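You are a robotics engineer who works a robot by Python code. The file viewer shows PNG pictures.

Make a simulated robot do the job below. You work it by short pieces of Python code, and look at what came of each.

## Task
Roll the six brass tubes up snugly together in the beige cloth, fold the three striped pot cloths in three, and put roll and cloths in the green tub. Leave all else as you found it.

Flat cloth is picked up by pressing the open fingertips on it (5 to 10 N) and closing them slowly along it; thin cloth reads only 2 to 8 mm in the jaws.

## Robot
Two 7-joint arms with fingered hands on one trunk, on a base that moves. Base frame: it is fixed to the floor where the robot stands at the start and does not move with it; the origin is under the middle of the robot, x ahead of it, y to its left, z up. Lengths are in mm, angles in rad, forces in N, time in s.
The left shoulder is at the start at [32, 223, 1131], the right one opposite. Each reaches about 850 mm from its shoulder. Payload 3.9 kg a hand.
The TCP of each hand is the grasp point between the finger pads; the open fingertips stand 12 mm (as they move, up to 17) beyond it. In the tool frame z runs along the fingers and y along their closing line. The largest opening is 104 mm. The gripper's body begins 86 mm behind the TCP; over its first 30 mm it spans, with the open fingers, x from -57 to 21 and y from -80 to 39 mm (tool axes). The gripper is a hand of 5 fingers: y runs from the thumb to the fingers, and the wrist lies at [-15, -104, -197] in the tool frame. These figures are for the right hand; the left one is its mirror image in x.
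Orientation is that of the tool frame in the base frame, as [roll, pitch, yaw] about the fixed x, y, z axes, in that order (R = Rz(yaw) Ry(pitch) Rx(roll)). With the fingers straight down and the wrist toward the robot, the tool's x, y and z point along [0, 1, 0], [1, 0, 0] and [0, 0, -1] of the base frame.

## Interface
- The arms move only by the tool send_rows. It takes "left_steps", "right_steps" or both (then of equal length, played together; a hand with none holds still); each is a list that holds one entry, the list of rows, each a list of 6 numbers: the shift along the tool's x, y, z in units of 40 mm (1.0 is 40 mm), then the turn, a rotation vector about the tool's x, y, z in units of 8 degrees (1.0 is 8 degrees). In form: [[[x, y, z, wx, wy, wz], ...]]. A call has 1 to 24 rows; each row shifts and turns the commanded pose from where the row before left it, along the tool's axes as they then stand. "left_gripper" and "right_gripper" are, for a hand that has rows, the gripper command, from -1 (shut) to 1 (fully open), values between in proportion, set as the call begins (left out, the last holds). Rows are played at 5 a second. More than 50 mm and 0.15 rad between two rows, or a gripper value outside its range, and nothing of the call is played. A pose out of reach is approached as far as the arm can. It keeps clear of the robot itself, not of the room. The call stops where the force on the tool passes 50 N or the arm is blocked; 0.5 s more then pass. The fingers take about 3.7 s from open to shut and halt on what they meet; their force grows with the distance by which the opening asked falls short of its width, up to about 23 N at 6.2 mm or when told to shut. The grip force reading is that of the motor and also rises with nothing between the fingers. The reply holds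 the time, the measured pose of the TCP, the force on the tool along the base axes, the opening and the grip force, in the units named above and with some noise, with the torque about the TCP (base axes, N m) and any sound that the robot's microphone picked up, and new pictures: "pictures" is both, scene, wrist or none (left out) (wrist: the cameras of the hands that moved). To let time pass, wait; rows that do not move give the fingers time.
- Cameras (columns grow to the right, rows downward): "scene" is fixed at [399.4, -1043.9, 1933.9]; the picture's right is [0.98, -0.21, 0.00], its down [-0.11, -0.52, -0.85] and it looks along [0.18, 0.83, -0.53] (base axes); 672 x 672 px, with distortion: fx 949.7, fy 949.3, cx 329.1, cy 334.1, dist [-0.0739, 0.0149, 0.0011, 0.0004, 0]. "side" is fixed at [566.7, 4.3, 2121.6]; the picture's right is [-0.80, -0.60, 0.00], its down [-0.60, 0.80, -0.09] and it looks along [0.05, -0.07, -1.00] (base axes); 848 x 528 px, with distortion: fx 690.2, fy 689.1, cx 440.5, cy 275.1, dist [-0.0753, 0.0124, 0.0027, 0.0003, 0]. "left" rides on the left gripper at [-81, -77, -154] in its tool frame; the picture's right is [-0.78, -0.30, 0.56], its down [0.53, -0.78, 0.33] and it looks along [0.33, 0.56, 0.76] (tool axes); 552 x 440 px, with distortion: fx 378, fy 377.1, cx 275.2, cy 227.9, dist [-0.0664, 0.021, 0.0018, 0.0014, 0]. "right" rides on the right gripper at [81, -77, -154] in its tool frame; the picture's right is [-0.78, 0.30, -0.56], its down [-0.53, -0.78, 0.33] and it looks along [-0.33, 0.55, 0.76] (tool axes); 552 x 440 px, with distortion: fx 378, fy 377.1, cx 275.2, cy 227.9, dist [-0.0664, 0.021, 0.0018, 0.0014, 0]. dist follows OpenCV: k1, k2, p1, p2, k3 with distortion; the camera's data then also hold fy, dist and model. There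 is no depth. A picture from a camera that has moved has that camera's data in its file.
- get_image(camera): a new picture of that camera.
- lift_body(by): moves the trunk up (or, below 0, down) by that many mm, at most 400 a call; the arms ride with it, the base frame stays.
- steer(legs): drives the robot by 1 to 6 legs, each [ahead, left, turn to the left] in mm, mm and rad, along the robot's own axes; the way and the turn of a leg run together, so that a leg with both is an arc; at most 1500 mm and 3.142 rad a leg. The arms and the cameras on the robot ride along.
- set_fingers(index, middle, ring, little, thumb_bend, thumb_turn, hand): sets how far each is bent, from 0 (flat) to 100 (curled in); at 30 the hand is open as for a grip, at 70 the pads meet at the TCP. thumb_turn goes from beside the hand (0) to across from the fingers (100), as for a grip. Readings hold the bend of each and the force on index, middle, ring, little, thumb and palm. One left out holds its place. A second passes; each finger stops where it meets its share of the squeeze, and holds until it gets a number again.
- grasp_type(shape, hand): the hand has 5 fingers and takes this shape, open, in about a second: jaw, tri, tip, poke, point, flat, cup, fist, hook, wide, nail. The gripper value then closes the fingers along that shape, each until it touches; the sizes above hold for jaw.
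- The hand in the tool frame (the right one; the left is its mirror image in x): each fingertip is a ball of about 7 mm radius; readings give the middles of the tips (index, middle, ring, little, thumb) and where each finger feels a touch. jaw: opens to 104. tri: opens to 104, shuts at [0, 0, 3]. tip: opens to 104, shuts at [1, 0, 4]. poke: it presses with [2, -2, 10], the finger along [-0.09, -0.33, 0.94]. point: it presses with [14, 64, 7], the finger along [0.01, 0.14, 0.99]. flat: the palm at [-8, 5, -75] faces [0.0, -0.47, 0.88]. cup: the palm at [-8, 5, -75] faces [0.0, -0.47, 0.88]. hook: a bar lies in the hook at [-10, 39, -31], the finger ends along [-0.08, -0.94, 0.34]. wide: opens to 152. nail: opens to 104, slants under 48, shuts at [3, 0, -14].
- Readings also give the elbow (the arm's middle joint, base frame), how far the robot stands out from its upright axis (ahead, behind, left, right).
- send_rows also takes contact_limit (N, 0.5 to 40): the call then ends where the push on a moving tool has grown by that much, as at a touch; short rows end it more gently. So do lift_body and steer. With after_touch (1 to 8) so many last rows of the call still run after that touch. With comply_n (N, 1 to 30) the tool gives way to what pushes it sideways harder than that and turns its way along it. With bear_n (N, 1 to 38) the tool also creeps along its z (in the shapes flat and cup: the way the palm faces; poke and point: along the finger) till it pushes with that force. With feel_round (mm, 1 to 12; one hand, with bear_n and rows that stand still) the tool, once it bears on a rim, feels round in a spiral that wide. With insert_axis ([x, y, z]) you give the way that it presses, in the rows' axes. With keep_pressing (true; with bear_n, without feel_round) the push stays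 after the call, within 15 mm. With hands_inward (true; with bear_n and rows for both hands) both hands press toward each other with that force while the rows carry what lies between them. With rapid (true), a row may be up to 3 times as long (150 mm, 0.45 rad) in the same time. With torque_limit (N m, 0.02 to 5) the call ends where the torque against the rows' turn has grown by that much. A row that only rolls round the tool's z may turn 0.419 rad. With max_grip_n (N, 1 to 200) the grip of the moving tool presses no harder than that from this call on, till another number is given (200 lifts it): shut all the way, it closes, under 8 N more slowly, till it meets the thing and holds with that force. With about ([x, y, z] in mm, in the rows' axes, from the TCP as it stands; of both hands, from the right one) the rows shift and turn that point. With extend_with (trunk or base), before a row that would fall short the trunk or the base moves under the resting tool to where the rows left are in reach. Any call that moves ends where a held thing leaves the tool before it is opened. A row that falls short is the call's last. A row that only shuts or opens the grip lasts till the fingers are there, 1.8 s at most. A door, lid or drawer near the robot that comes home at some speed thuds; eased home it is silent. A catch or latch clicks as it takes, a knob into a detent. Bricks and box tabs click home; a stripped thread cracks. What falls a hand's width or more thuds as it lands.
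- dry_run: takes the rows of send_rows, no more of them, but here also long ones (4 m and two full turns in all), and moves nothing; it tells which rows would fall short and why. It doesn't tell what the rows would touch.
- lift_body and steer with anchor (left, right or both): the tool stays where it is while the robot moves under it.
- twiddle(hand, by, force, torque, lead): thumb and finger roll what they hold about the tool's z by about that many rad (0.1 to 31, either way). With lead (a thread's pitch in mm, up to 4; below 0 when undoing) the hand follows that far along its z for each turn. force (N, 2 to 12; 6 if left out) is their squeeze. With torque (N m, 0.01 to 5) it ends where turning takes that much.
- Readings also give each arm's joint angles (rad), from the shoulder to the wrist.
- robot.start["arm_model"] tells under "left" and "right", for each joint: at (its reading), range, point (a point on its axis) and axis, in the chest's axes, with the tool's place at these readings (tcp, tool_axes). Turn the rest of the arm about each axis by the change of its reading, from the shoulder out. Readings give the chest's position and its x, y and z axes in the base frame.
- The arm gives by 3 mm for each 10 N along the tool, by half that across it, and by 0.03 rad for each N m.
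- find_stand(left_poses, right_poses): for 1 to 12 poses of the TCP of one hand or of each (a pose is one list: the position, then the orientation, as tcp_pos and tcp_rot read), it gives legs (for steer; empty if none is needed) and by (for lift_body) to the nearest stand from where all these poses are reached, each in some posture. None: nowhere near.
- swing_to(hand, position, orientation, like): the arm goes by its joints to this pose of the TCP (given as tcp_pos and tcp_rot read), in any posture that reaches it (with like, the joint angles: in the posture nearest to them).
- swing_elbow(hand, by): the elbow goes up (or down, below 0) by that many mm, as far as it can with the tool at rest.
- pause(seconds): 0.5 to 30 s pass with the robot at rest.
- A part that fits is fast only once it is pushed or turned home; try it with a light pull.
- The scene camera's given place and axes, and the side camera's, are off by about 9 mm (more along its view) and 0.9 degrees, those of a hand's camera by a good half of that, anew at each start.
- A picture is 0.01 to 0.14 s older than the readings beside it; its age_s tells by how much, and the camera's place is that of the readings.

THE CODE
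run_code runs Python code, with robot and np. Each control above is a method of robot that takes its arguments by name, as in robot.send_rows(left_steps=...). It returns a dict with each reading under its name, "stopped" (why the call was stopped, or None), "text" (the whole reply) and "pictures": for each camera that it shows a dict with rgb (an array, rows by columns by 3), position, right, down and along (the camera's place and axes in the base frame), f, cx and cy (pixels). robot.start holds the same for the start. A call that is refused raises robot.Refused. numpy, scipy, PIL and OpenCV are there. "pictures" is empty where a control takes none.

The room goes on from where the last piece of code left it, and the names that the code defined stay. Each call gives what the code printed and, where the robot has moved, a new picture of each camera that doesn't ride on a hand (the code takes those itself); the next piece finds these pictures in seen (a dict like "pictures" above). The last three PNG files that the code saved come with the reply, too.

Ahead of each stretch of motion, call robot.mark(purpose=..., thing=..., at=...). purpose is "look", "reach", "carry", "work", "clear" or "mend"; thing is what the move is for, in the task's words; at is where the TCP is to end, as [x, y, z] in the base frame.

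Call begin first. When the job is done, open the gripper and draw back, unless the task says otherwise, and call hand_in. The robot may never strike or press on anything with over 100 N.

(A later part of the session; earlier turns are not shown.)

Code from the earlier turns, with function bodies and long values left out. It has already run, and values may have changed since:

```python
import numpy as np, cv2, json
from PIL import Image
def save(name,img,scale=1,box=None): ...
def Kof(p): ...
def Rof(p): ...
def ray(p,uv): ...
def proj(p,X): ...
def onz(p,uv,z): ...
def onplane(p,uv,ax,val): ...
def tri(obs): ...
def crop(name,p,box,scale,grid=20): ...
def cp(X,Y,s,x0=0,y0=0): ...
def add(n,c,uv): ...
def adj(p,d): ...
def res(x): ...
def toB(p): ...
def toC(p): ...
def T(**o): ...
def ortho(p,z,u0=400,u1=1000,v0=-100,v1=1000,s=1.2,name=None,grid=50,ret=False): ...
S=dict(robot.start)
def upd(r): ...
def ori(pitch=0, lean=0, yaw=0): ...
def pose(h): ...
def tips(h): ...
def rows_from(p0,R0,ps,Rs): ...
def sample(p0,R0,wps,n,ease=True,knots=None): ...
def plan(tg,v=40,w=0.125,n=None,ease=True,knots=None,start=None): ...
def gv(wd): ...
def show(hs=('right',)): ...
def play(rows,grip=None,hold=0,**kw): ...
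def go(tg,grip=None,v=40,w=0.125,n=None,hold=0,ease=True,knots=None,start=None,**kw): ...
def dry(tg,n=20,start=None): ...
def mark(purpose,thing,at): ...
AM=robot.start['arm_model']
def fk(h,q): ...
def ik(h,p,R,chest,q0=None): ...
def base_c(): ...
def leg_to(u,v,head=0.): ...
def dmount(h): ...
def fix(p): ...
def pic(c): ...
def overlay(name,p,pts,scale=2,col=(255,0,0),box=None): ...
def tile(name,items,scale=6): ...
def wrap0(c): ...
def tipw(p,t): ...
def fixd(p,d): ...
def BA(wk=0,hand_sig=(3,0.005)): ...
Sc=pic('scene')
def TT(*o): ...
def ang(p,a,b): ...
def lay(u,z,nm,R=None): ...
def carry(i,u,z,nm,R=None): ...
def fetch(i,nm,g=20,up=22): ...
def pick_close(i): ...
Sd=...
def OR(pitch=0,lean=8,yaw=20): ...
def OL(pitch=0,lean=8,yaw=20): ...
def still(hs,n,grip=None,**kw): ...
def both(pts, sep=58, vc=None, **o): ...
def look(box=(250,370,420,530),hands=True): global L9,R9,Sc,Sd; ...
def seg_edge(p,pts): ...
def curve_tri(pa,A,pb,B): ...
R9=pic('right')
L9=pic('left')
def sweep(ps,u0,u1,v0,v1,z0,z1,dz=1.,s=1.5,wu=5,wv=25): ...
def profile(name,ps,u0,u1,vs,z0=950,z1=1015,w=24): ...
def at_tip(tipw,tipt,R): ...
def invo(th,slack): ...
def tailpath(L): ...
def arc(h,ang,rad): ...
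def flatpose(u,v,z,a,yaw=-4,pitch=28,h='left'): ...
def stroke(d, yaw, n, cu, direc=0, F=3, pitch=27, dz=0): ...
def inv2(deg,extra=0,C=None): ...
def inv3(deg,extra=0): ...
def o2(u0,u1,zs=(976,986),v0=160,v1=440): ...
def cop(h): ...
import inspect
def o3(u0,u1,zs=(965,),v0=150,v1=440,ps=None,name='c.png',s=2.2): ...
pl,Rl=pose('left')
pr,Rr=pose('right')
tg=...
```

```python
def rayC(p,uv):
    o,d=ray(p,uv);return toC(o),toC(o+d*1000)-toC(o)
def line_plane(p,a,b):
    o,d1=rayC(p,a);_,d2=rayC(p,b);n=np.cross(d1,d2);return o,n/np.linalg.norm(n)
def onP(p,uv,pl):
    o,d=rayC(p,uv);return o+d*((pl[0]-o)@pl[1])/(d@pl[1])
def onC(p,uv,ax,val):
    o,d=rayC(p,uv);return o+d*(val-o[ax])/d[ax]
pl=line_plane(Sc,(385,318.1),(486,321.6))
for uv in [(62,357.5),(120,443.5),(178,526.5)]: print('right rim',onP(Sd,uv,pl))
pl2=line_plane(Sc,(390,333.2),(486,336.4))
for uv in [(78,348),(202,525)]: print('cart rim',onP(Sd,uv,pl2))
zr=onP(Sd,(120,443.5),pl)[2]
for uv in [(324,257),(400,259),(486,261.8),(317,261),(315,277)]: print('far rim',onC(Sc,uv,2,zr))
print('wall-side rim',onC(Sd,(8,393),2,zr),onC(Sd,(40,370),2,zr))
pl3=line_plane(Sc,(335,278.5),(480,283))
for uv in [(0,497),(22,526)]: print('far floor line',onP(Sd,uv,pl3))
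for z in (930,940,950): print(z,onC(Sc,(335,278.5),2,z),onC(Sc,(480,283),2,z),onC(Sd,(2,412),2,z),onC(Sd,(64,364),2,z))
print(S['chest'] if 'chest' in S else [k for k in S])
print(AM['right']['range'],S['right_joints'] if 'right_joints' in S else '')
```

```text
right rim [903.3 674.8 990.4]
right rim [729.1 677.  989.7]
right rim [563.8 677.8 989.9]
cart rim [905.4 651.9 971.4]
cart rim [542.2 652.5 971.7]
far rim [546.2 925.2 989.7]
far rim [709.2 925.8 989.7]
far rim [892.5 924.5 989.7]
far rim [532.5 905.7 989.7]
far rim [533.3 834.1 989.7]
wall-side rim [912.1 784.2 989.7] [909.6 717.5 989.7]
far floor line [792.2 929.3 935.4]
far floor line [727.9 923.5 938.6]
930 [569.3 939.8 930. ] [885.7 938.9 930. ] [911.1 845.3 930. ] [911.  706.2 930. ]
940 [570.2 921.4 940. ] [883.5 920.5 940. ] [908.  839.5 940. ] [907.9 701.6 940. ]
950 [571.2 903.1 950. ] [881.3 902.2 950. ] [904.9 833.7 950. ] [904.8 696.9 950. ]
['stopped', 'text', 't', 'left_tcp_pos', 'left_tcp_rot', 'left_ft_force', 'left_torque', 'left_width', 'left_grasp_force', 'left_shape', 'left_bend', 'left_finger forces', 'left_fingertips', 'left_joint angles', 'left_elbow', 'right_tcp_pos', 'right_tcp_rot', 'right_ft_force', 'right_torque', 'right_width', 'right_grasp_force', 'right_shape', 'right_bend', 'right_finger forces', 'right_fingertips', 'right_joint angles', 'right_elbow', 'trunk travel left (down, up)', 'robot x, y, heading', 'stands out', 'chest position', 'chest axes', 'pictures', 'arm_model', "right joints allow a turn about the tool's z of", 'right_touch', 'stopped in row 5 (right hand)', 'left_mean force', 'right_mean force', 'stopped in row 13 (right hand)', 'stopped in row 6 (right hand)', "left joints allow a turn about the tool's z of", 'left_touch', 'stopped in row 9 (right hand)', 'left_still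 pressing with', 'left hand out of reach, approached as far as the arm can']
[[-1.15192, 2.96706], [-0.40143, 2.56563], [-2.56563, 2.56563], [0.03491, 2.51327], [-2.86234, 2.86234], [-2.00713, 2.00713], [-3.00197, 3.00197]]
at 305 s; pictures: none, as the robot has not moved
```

```python
for nm,a,b in (('white',(521,269.7),(504.5,189.7)),('blue',(503,182.7),(487.5,126.3)),('red',(485,116.7),(474.5,74.5))):
    print(nm,onC(Sc,a,2,1405),onC(Sc,b,2,1405))
ch=np.array(S['chest position']);print(toC(ch),S['chest axes'],S['right_joint angles'],S['left_joint angles'])
def chk(h,p,R,base=None,dz=0,q0=None):
    # robot squared to the cart; returns q, residual, elbow
    c=toC(S['chest position'])+[0,0,dz]
    if base is not None: c=c+np.r_[np.array(base)-base_c()[0],0]
    q0=np.array(S[h+'_joint angles']) if q0 is None else q0
    return ik(h,np.array(p,float),R,c,q0)
print(chk('right',*pose('right')))
for pitch in (45,70,90,110,125,140):
    for z in (1270,1390):
        for dz in (0,-150):
            q,e,el=chk('right',[825,125,z],OR(pitch,1,15),dz=dz);q2,e2,el2=chk('left',[825,285,z],OL(pitch,1,15),dz=dz)
            print(pitch,z,dz,q.round(2),round(e,1),el.round(),'|',q2.round(2),round(e2,1),el2.round())
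```

```text
white [ 830.6  103.1 1405. ] [ 834.7  339.4 1405. ]
blue [ 835.   364.2 1405. ] [ 833.   598.1 1405. ]
red [ 832.8  645.2 1405. ] [ 833.   886.1 1405. ]
[  73.   269.3 1260.2] [[0.9648, -0.263, -0.0037], [0.263, 0.9648, -0.0002], [0.0036, -0.0008, 1.0]] [1.377, 0.56, -1.546, 1.733, 0.723, -1.178, 1.265] [1.471, 0.668, -1.658, 1.763, 0.768, -1.129, 1.316]
(array([ 1.4,  0.6, -1.5,  1.7,  0.7, -1.2,  1.3]), np.float64(2.3613570767533242e-05), array([ 396.9, -107.2, 1204.9]))
45 1270 0 [ 1.6  0.6 -1.4  1.4  0.6 -0.6  1. ] 0.0 [ 388. -130. 1281.] | [ 1.7  0.3 -1.5  1.2  0.5 -0.7  1.2] 0.0 [ 426.  584. 1300.]
45 1270 -150 [ 1.8  0.5 -1.3  1.1  1.  -0.7  0.5] 0.0 [ 397.  -93. 1196.] | [ 1.9  0.2 -1.5  1.   0.9 -0.7  0.8] 0.0 [ 414.  549. 1228.]
45 1390 0 [ 1.8  0.5 -1.3  1.2  1.  -0.7  0.6] 0.0 [ 395. -104. 1334.] | [ 1.9  0.3 -1.5  1.1  0.8 -0.7  0.9] 0.0 [ 417.  560. 1365.]
45 1390 -150 [ 2.   0.2 -1.1  0.6  1.2 -0.8  0.1] 0.0 [ 397.  -11. 1265.] | [ 2.1 -0.1 -1.2  0.2  1.2 -0.7  0.1] 0.1 [ 382.  431. 1288.]
70 1270 0 [ 1.1  0.5 -0.8  1.4 -0.3 -0.3  1.3] 0.0 [ 376. -103. 1136.] | [ 1.5  0.4 -1.5  1.3 -0.5 -0.7  1.9] 0.0 [ 424.  594. 1233.]
70 1270 -150 [ 1.6  0.6 -1.1  1.3  0.1 -0.4  1.2] 0.0 [ 396. -119. 1118.] | [ 1.7  0.3 -1.4  1.2 -0.1 -0.6  1.5] 0.0 [ 426.  580. 1156.]
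70 1390 0 [ 1.5  0.6 -1.1  1.4 -0.  -0.4  1.2] 0.0 [ 394. -120. 1243.] | [ 1.6  0.3 -1.4  1.3 -0.2 -0.6  1.6] 0.0 [ 427.  585. 1287.]
70 1390 -150 [ 1.9  0.5 -1.3  1.1  0.5 -0.4  1. ] 0.0 [ 391.  -92. 1216.] | [ 2.   0.2 -1.4  1.   0.3 -0.5  1.3] 0.0 [ 411.  546. 1237.]
90 1270 0 [ 1.6  0.5 -2.   1.2 -1.  -1.1  2.7] 0.0 [ 404. -104. 1268.] | [ 1.6  0.2 -2.   1.1 -0.8 -1.1  2.6] 0.0 [ 436.  551. 1271.]
90 1270 -150 [ 1.7  0.6 -1.6  1.3 -1.  -0.7  2.5] 0.0 [ 394. -119. 1137.] | [ 1.8  0.3 -1.7  1.2 -0.8 -0.8  2.3] 0.0 [ 427.  570. 1166.]
90 1390 0 [ 1.7  0.6 -1.7  1.3 -1.  -0.8  2.5] 0.0 [ 394. -121. 1287.] | [ 1.7  0.3 -1.8  1.2 -0.8 -0.9  2.4] 0.0 [ 428.  570. 1308.]
90 1390 -150 [ 1.5  0.3 -0.6  1.1 -0.2 -0.2  1. ] 0.0 [ 428.  -41. 1091.] | [ 1.8  0.2 -1.5  1.  -0.6 -0.6  2.1] 0.0 [ 424.  548. 1200.]
110 1270 0 [ 1.5  0.3 -2.2  0.8 -1.  -1.5  3. ] 0.0 [ 431.  -29. 1237.] | [ 1.5 -0.1 -2.4  0.6 -0.7 -1.5  2.9] 0.0 [ 438.  459. 1234.]
110 1270 -150 [ 1.8  0.4 -2.1  1.  -1.  -1.3  2.9] 0.0 [ 418.  -56. 1174.] | [ 1.8  0.1 -2.2  0.8 -0.8 -1.3  2.8] 0.0 [ 435.  497. 1174.]
110 1390 0 [ 1.8  0.4 -2.2  1.  -1.  -1.3  2.9] 0.0 [ 421.  -52. 1311.] | [ 1.8  0.1 -2.2  0.8 -0.8 -1.3  2.8] 0.0 [ 437.  493. 1309.]
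110 1390 -150 [ 2.   0.3 -2.   0.9 -1.  -1.   2.9] 0.0 [ 406.  -49. 1222.] | [ 2.   0.  -2.1  0.7 -0.7 -1.1  2.8] 0.0 [ 420.  488. 1225.]
125 1270 0 [ 1.3  0.2 -1.6  0.5 -1.6 -1.5  3. ] 22.9 [ 425.    3. 1170.] | [ 1.3 -0.1 -1.6  0.2 -1.6 -1.4  3. ] 25.7 [ 421.  428. 1170.]
125 1270 -150 [ 1.5  0.2 -1.6  0.6 -1.6 -1.3  3. ] 7.8 [ 435.  -11. 1090.] | [ 1.5 -0.1 -1.6  0.3 -1.6 -1.3  3. ] 8.5 [ 434.  430. 1092.]
125 1390 0 [ 1.5  0.2 -1.6  0.6 -1.6 -1.3  3. ] 9.3 [ 434.  -10. 1226.] | [ 1.5 -0.1 -1.6  0.3 -1.6 -1.3  3. ] 10.2 [ 433.  430. 1227.]
125 1390 -150 [ 1.7  0.2 -1.5  0.6 -1.6 -1.1  3. ] 9.3 [ 435.   -5. 1147.] | [ 1.7 -0.1 -1.5  0.2 -1.6 -1.1  3. ] 11.5 [ 431.  426. 1153.]
140 1270 0 [ 1.3  0.1 -1.6  0.4 -1.6 -1.6  3. ] 56.8 [ 426.   28. 1165.] | [ 1.3 -0.2 -1.7  0.2 -1.6 -1.6  3. ] 63.8 [ 419.  422. 1167.]
140 1270 -150 [ 1.5  0.1 -1.6  0.5 -1.6 -1.5  3. ] 39.1 [ 439.   22. 1084.] | [ 1.5 -0.2 -1.6  0.2 -1.6 -1.4  3. ] 45.6 [ 432.  421. 1087.]
140 1390 0 [ 1.4  0.1 -1.6  0.5 -1.6 -1.5  3. ] 41.1 [ 437.   23. 1220.] | [ 1.4 -0.2 -1.6  0.2 -1.6 -1.5  3. ] 47.6 [ 431.  421. 1222.]
140 1390 -150 [ 1.7  0.1 -1.5  0.5 -1.6 -1.3  3. ] 39.4 [ 439.   27. 1141.] | [ 1.7 -0.2 -1.5  0.2 -1.6 -1.2  3. ] 47.0 [ 430.  419. 1146.]
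at 305 s; pictures: none, as the robot has not moved
```

```python
ortho(Sd,1262,740,900,40,680,s=2.8,name='a.png',grid=20)
ortho(Sd,1395,760,900,40,620,s=3,name='b.png',grid=20)
crop('c.png',Sc,(470,230,550,400),8,grid=10)
```

```text
at 305 s; pictures: a.png, b.png, c.png
```

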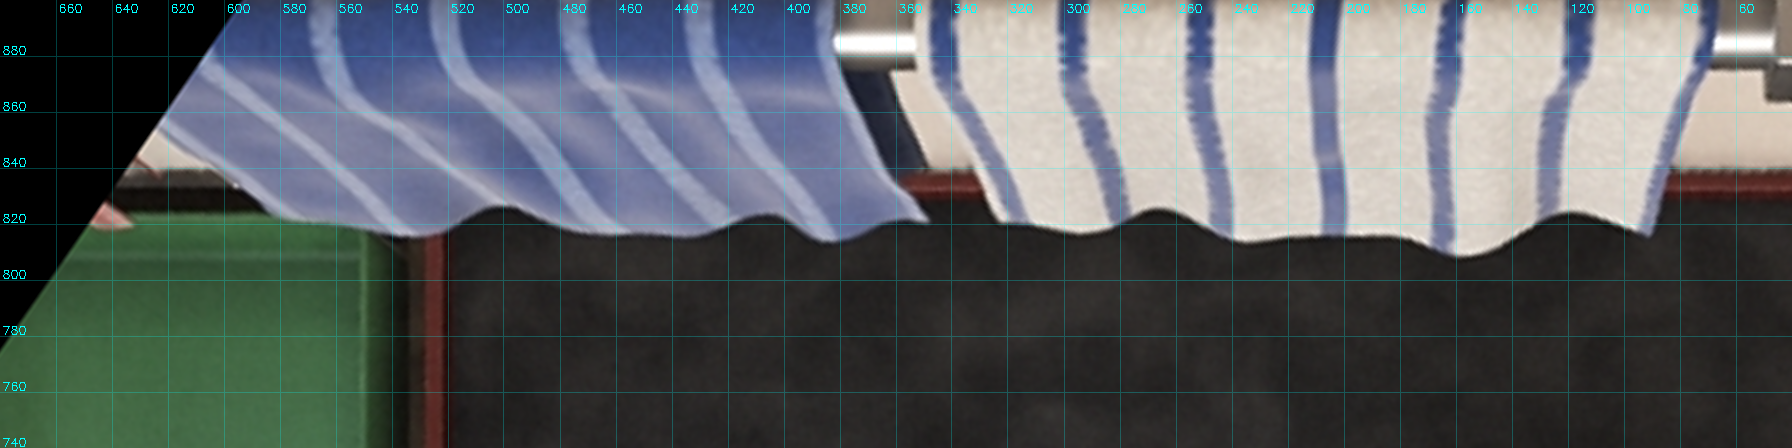

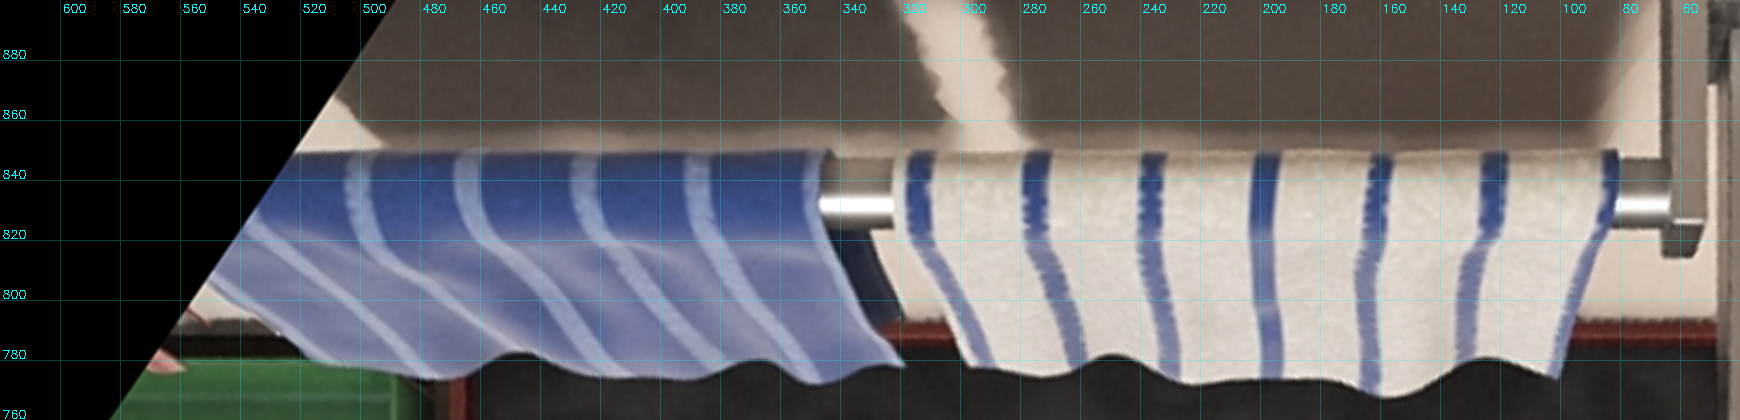

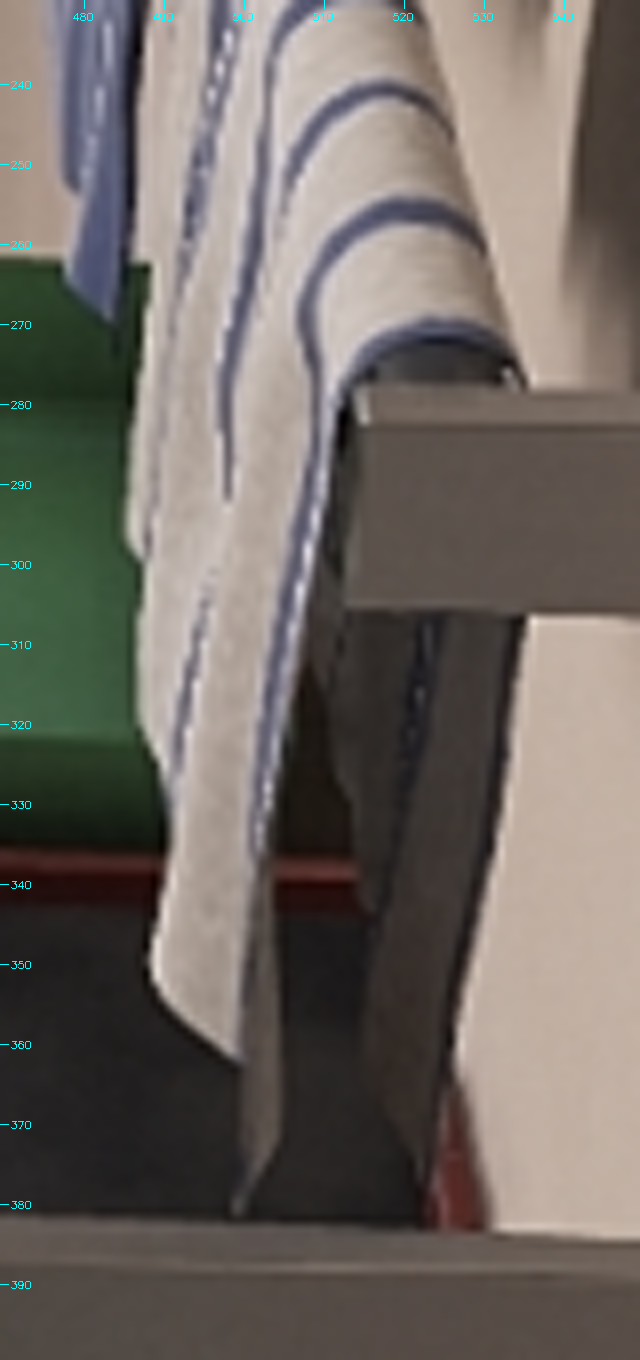

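```python
print(TT((Sc,(499,381.5)),(Sd,proj(Sd,toB([816,92,1262]))[0])))
print(onC(Sc,(522.5,379),1,88),onC(Sc,(499,381.5),1,92))
pl,Rl=pose('left');pr,Rr=pose('right')
VW=200
for sep,ln,yw in ((68,0,0),(68,3,0),(72,3,4)):
    tg={'left':[(pl+[0,0,45],Rl),([690,VW+125,1230],ori(55,0,0)),([760,VW+sep,1395],OL(80,ln,yw))],
        'right':[(pr+[0,0,45],Rr),([680,VW-40,1200],ori(25,0,0)),([765,VW-sep,1425],OR(58,ln,yw))]}
    print(sep,ln,yw);dry(tg,n=22,)
```

```text
(array([ 818.4,   91.4, 1253.5]), [[0.2, -0.1], [0.1, 0.2]])
[ 846.1   88.  1260.7] [ 818.2   92.  1253. ]
68 0 0
every row is in reach
left fingertips at the last pose, as now bent (base frame): [[808.0, 43.0, 1398.0], [812.0, 63.0, 1394.0], [812.0, 79.0, 1394.0], [805.0, 96.0, 1398.0], [806.0, 51.0, 1387.0]]
right fingertips at the last pose, as now bent (base frame): [[780.0, -72.0, 1426.0], [775.0, -87.0, 1426.0], [767.0, -106.0, 1426.0], [753.0, -117.0, 1434.0], [771.0, -77.0, 1416.0]]
68 3 0
every row is in reach
left fingertips at the last pose, as now bent (base frame): [[808.0, 43.0, 1399.0], [812.0, 62.0, 1394.0], [813.0, 78.0, 1394.0], [807.0, 96.0, 1398.0], [806.0, 51.0, 1387.0]]
right fingertips at the last pose, as now bent (base frame): [[780.0, -72.0, 1425.0], [776.0, -87.0, 1425.0], [768.0, -106.0, 1425.0], [755.0, -118.0, 1433.0], [771.0, -77.0, 1416.0]]
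72 3 4
every row is in reach
left fingertips at the last pose, as now bent (base frame): [[808.0, 47.0, 1398.0], [814.0, 66.0, 1394.0], [816.0, 81.0, 1394.0], [811.0, 100.0, 1398.0], [807.0, 55.0, 1387.0]]
right fingertips at the last pose, as now bent (base frame): [[778.0, -75.0, 1426.0], [776.0, -90.0, 1425.0], [769.0, -110.0, 1425.0], [757.0, -123.0, 1433.0], [770.0, -80.0, 1416.0]]
at 305 s; pictures: scene, side
```

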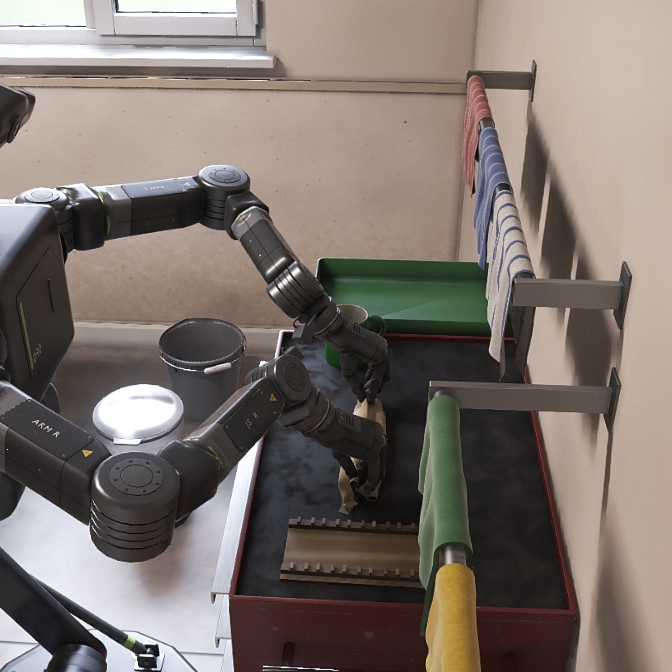

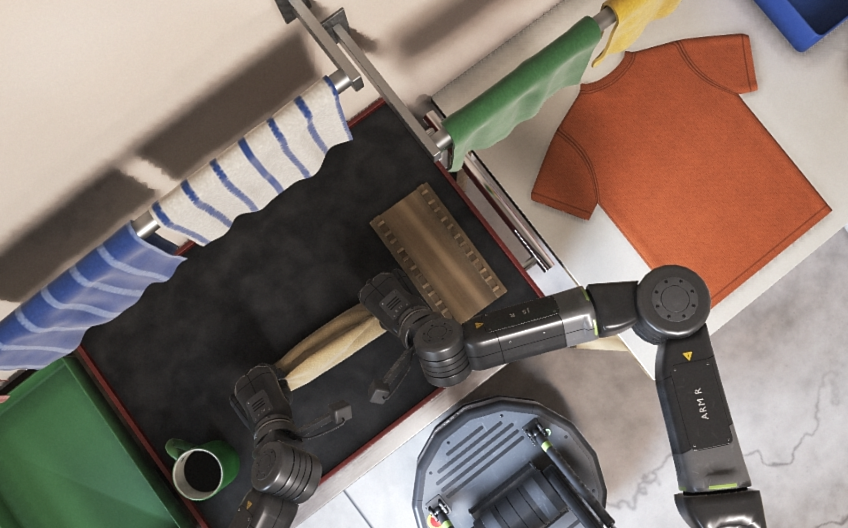

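```python
pl,Rl=pose('left');pr,Rr=pose('right')
mark('clear','beige cloth roll',[650,300,1045])
go({'left':[(pl+[0,0,1],Rl),(pl+[0,3,6],Rl),(pl+[-3,6,50],ori(10,2,0))],'right':[(pr+[0,0,1],Rr),(pr+[0,-3,6],Rr),(pr+[-3,-6,50],ori(5,-3,4))]},grip={'left':38,'right':38},n=7,knots=[0,.35,.6,1],ease=False)
mark('reach','white striped pot cloth',[760,200,1410])
tg={'left':[([685,VW+135,1230],ori(55,0,0)),([752,VW+69,1395],OL(80,2,0))],
    'right':[([675,VW-35,1210],ori(25,0,0)),([760,VW-69,1430],OR(58,2,0))]}
go(tg,v=38,w=0.12)
show(['left','right'])
look((300,370,440,530))
ortho(Sd,975,560,740,140,450,s=4,name='c.png',grid=20)
```

```text
left t 312.5 tcp [ 752.   267.1 1393.5] z [ 98.  -4. -17.] y [17. -1. 99.] F [0.2 0.1 0.5] w 37.4 g 0.1 ff [0.0, 0.1, 0.0, 0.0, 0.0, 0.0] elbow [ 422.4  570.6 1316. ] stopped None
right t 312.5 tcp [ 760.2  131.5 1430.1] z [ 85.   3. -53.] y [53. -0. 85.] F [-0.2  0.3 -0.2] w 37.6 g 0.0 ff [0.0, 0.1, 0.0, 0.0, 0.0, 0.1] elbow [ 381.2 -125.5 1336. ] stopped None
at 312 s; pictures: scene, side, a.png, b.png, c.png
```

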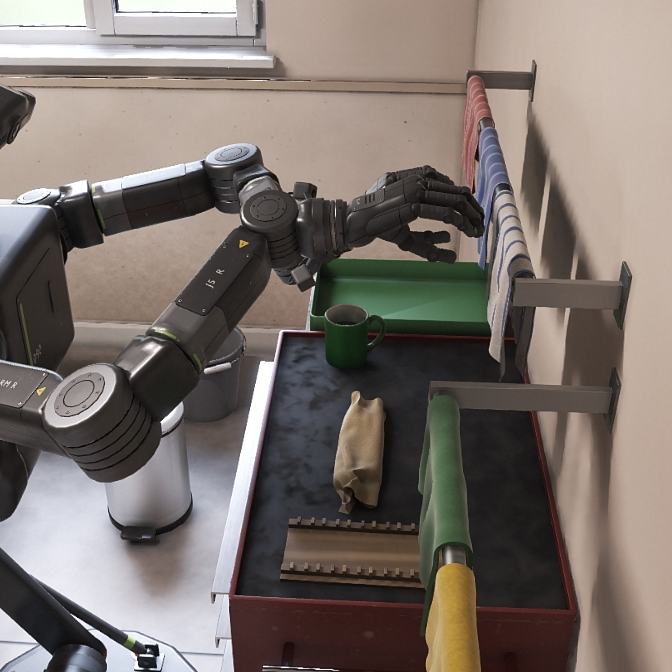

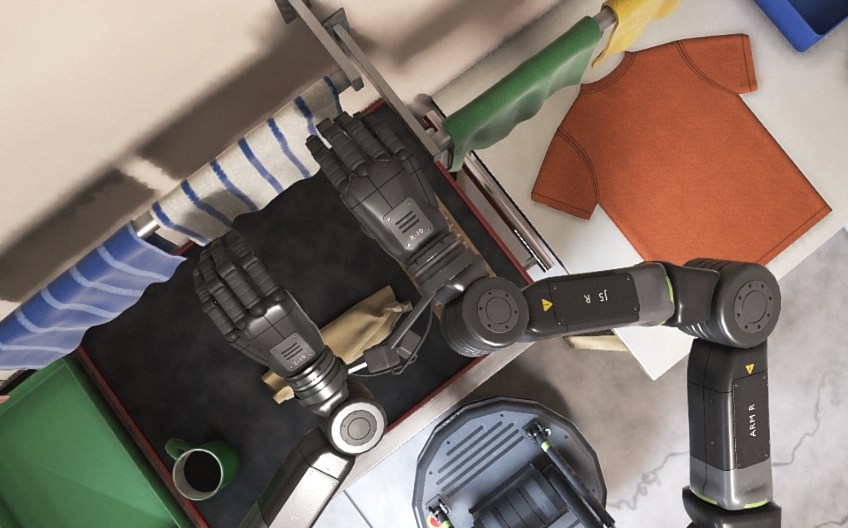

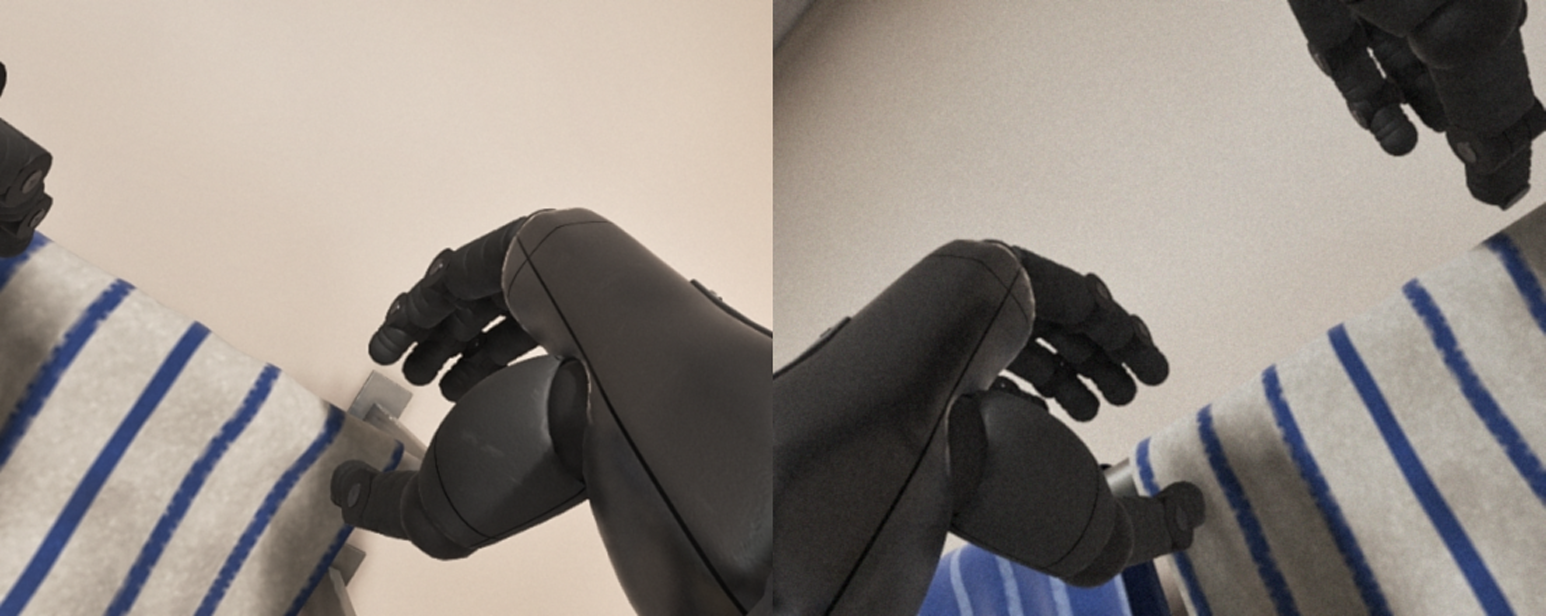

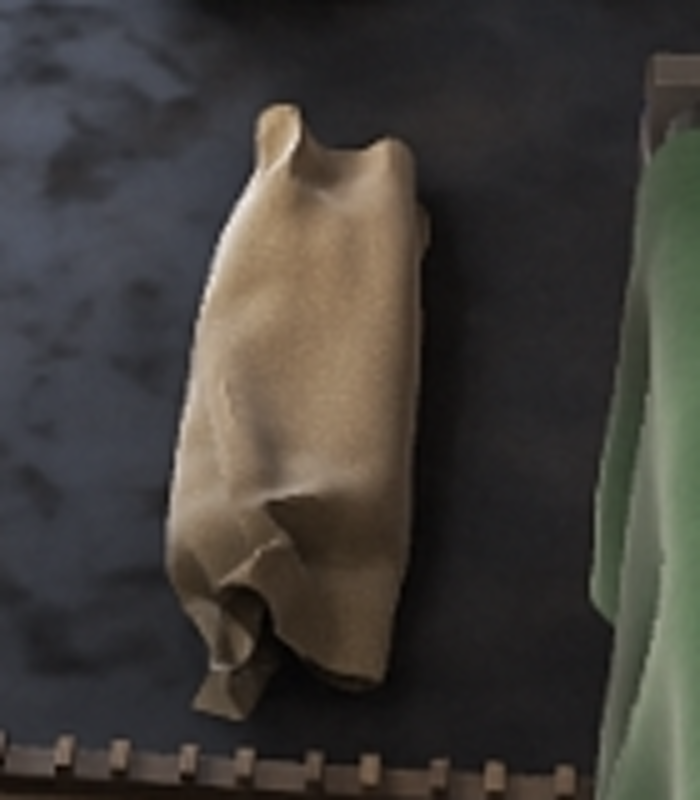

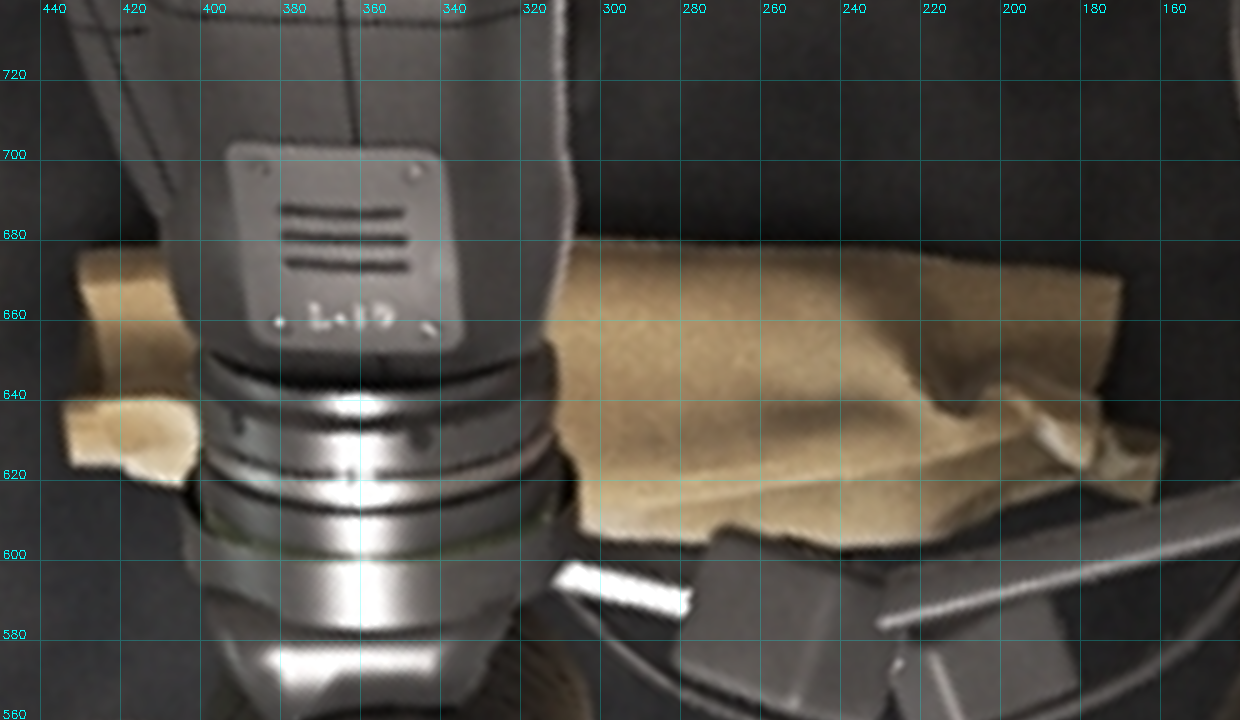

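```python
def sil(p,a,b):
    o,n=line_plane(p,a,b)
    return o,n*np.sign(n[2])
def edge_scan(p,us,v,z0=1385,z1=1440):
    zs=np.arange(z0,z1,.25);X=toB(np.stack([np.full_like(zs,us),np.full_like(zs,v),zs],-1));uv=proj(p,X).astype(np.float32)
    c=cv2.remap(p['rgb'].astype(np.float32),uv[:,0][None],uv[:,1][None],cv2.INTER_LINEAR)[0];return zs,c
def vortho(p,u,v0,v1,z0,z1,s=3,grid=20):
    zs=np.arange(z1,z0,-1/s);vs=np.arange(v1,v0,-1/s);VV,ZZ=np.meshgrid(vs,zs)
    X=toB(np.stack([np.full_like(VV,u),VV,ZZ],-1).reshape(-1,3))
    Xc=(X-p['position'])@Rof(p).T
    x=Xc[:,0]/Xc[:,2];y=Xc[:,1]/Xc[:,2];r2=x*x+y*y;k1,k2,p1,p2,k3=p['dist'];f=1+k1*r2+k2*r2*r2
    mx=(x*f+2*p1*x*y+p2*(r2+2*x*x))*p['f']+p['cx'];my=(y*f+p1*(r2+2*y*y)+2*p2*x*y)*p['fy']+p['cy'];mx[(Xc[:,2]<=0)|(r2>3)]=-10
    im=cv2.remap(np.ascontiguousarray(p['rgb']),mx.reshape(VV.shape).astype(np.float32),my.reshape(VV.shape).astype(np.float32),cv2.INTER_CUBIC);ov=im.copy()
    for v in range(int(np.ceil(v0/grid)*grid),int(v1),grid):
        X=int((v1-v)*s);cv2.line(ov,(X,0),(X,im.shape[0]),(0,255,0),1)
        for I in(im,ov):cv2.putText(I,str(v),(X+2,12),0,0.4,(255,0,0),1)
    for z in range(int(np.ceil(z0/grid)*grid),int(z1),grid):
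        Y=int((z1-z)*s);cv2.line(ov,(0,Y),(im.shape[1],Y),(0,255,0),1)
        for I in(im,ov):cv2.putText(I,str(z),(2,Y-2),0,0.4,(255,0,0),1)
    return cv2.addWeighted(im,.7,ov,.3,0)
Image.fromarray(np.vstack([vortho(p,828,40,380,1340,1440,s=4.5) for p in (R9,L9)])).save('a.png')
ortho(Sd,1401,780,880,40,380,s=4.5,name='b.png',grid=20)
print(toC(R9['position']),toC(L9['position']))
for h in ('left','right'): print(h,S[h+'_fingertips'],tips(h))
```

```text
[ 582.9  208.5 1446.7] [ 579.5  186.4 1345.9]
left [[-6.6, 26.1, 3.7], [10.8, 26.6, 3.4], [27.2, 25.6, 0.0], [42.0, 29.7, -12.2], [-0.3, -26.9, 2.9]] [[ 759.9  260.1 1418.6]
 [ 760.3  277.5 1419.1]
 [ 757.4  294.  1418.8]
 [ 746.6  309.2 1424.9]
 [ 750.2  266.9 1366.5]]
right [[6.5, 25.9, 4.0], [-11.1, 26.6, 4.1], [-26.6, 26.1, 0.3], [-43.1, 28.0, -12.3], [-0.2, -27.6, 3.2]] [[ 777.1  138.  1450.1]
 [ 778.   120.4 1450.3]
 [ 774.9  104.8 1451.6]
 [ 765.6   87.9 1459.5]
 [ 748.3  131.5 1405. ]]
at 312 s; pictures: a.png, b.png
```

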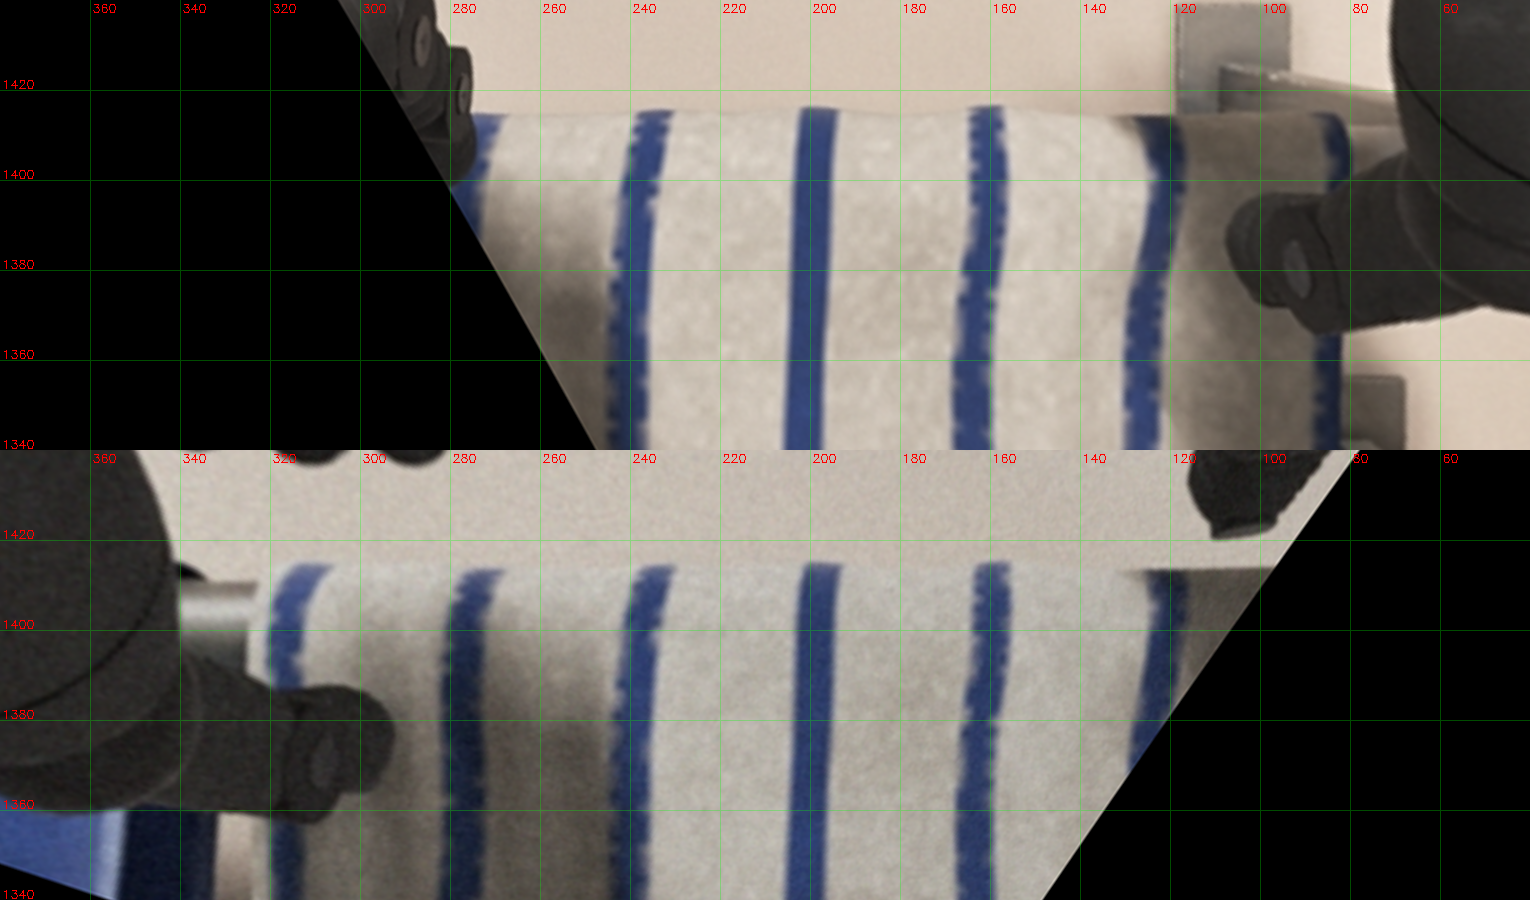

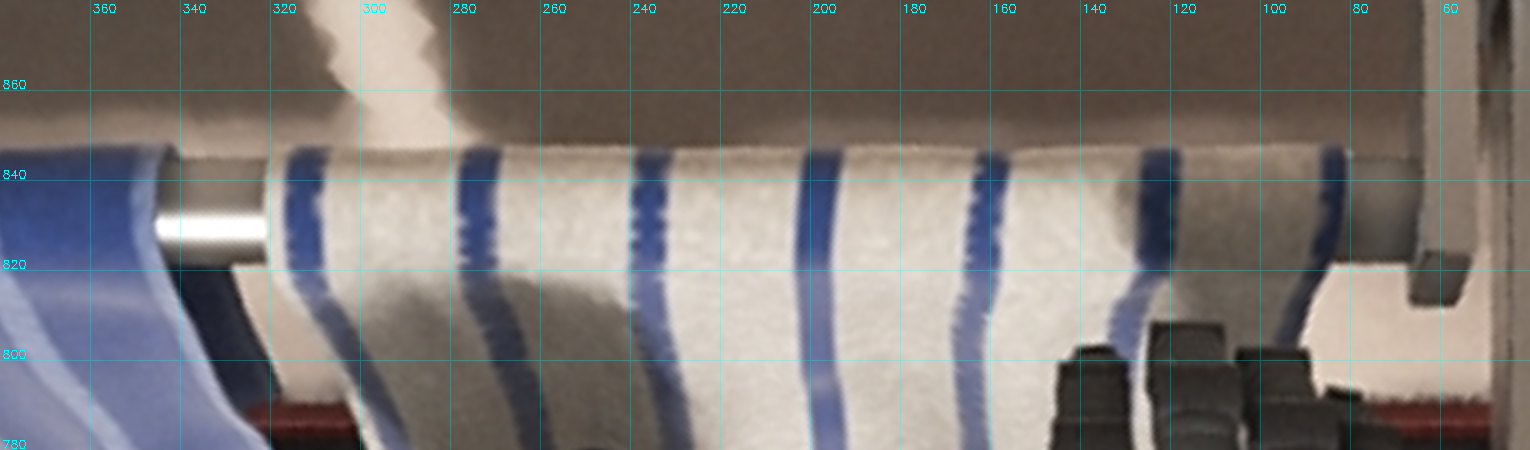

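```python
RAIL=np.array([833.,1400.5]);VW=201;SEP=69
RR={'right':OR(58,2,0),'left':OL(80,2,0)};PIT={'right':58,'left':80}
def railpt(h,al,rad,vc,rail=None):
    # TCP that puts the index/middle tips at angle al (deg from top, + to the wall), radius rad
    c=RAIL if rail is None else rail
    t=np.array(S[h+'_fingertips'])[:2].mean(0);t[0]=0;a=np.radians(al)
    return at_tip([c[0]+rad*np.sin(a),vc+(SEP if h=='left' else -SEP),c[1]+rad*np.cos(a)],t,RR[h]),RR[h]
A0={'right':-104,'left':-112}
F0={h:toC(S[h+'_ft_force']) for h in RR}
mark('reach','white striped pot cloth',[800,VW,1380])
go({h:[railpt(h,A0[h]+5,42,VW),railpt(h,A0[h],19.5,VW)] for h in RR},n=8,knots=[0,.5,1])
show(['left','right'])
for h in RR: print(tips(h)[:3,[0,2]]-RAIL,np.linalg.norm(tips(h)[:3,[0,2]]-RAIL,axis=1),S.get(h+'_touch'))
look((440,140,560,400))
```

```text
left t 314.5 tcp [ 806.3  270.6 1368.2] z [ 98.  -4. -17.] y [17. -0. 99.] F [-0.   0.1  0.4] w 37.4 g 0.1 ff [0.1, 0.0, 0.0, 0.0, 0.0, 0.1] elbow [ 429.3  549.7 1298. ] stopped None
right t 314.5 tcp [ 796.6  131.5 1375.2] z [ 85.   4. -53.] y [53. -0. 85.] F [-0.   0.4 -0.1] w 37.6 g 0.0 ff [0.0, 0.0, 0.0, 0.1, 0.1, 0.0] elbow [ 391.9 -119.4 1307. ] stopped None
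[[-19.5  -5.3]
 [-18.4  -5.1]
 [-21.4  -3.9]] [20.2 19.1 21.8] [None, None, None, None, [3.1, -24.8, 11.7]]
[[-18.9  -7.2]
 [-18.5  -6.7]
 [-21.4  -7.2]] [20.2 19.7 22.6] [None, None, None, None, [-3.7, -26.7, 11.8]]
at 315 s; pictures: scene, side, a.png, b.png
```

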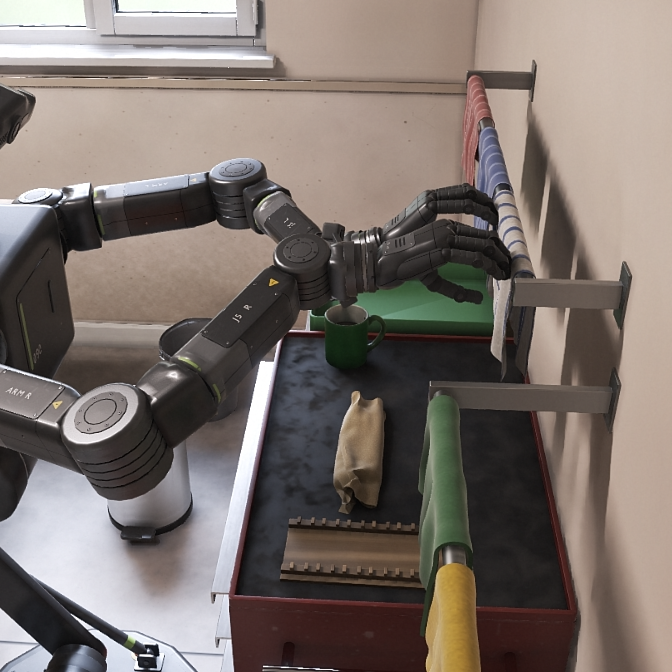

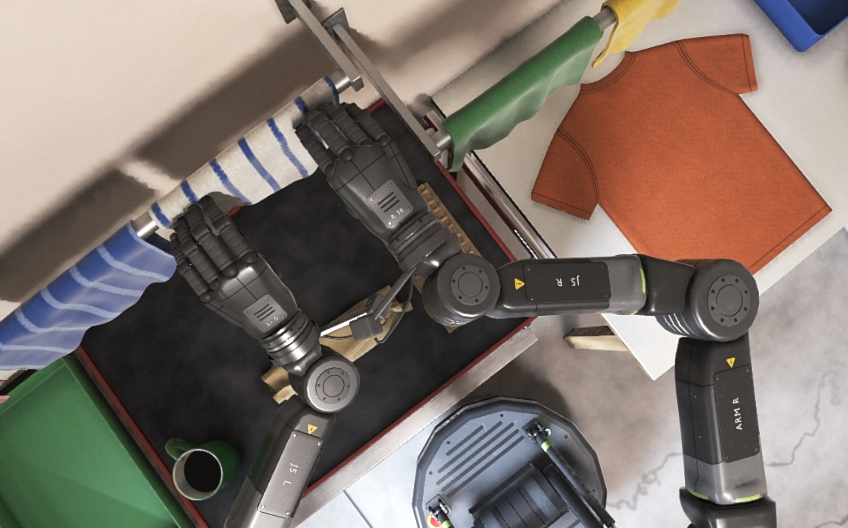

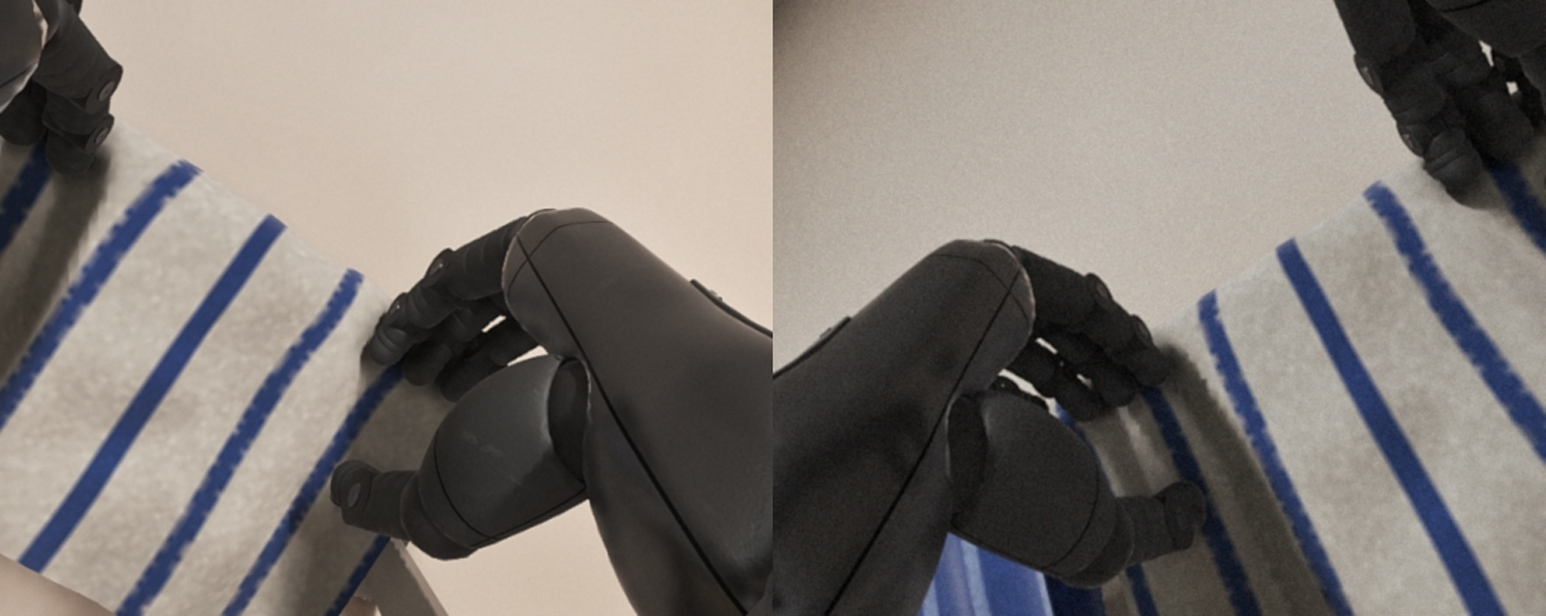

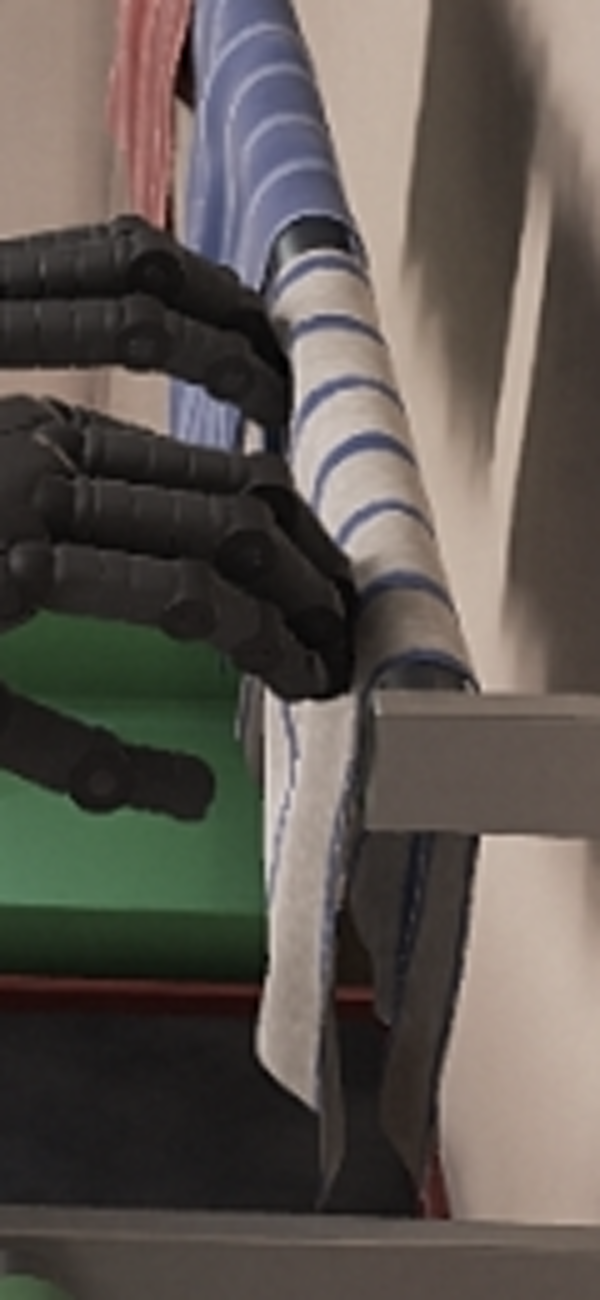

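```python
def rad_info():
    for h in RR:
        d=tips(h)[:3,[0,2]]-RAIL
        print(h,'r',np.linalg.norm(d,axis=1),'al',np.degrees(np.arctan2(d[:,0],d[:,1])),'F',toC(S[h+'_ft_force'])-F0[h],'ff',S[h+'_finger forces'],'w',S[h+'_width'])
go({h:[railpt(h,A0[h],14,VW)] for h in RR},n=5,ease=False,contact_limit=3)
rad_info()
```

```text
STOP stopped in row 4 (left hand): the force on the tool changed by as much as was asked; the commanded pose now lies on the row's line, as far along as the tool got
right r [19.1 19.3 20.8] al [-101.7 -105.5  -96.8] F [-1.  -0.2 -0.2] ff [0.1, 0.0, 0.0, 0.0, 0.0, 0.1] w 37.0
left r [19.2 18.7 21.7] al [-110.3 -109.5 -108.1] F [-2.1  0.2 -1.4] ff [0.0, 0.1, 0.0, 0.0, 0.0, 0.0] w 38.4
at 318 s; pictures: scene, side
```

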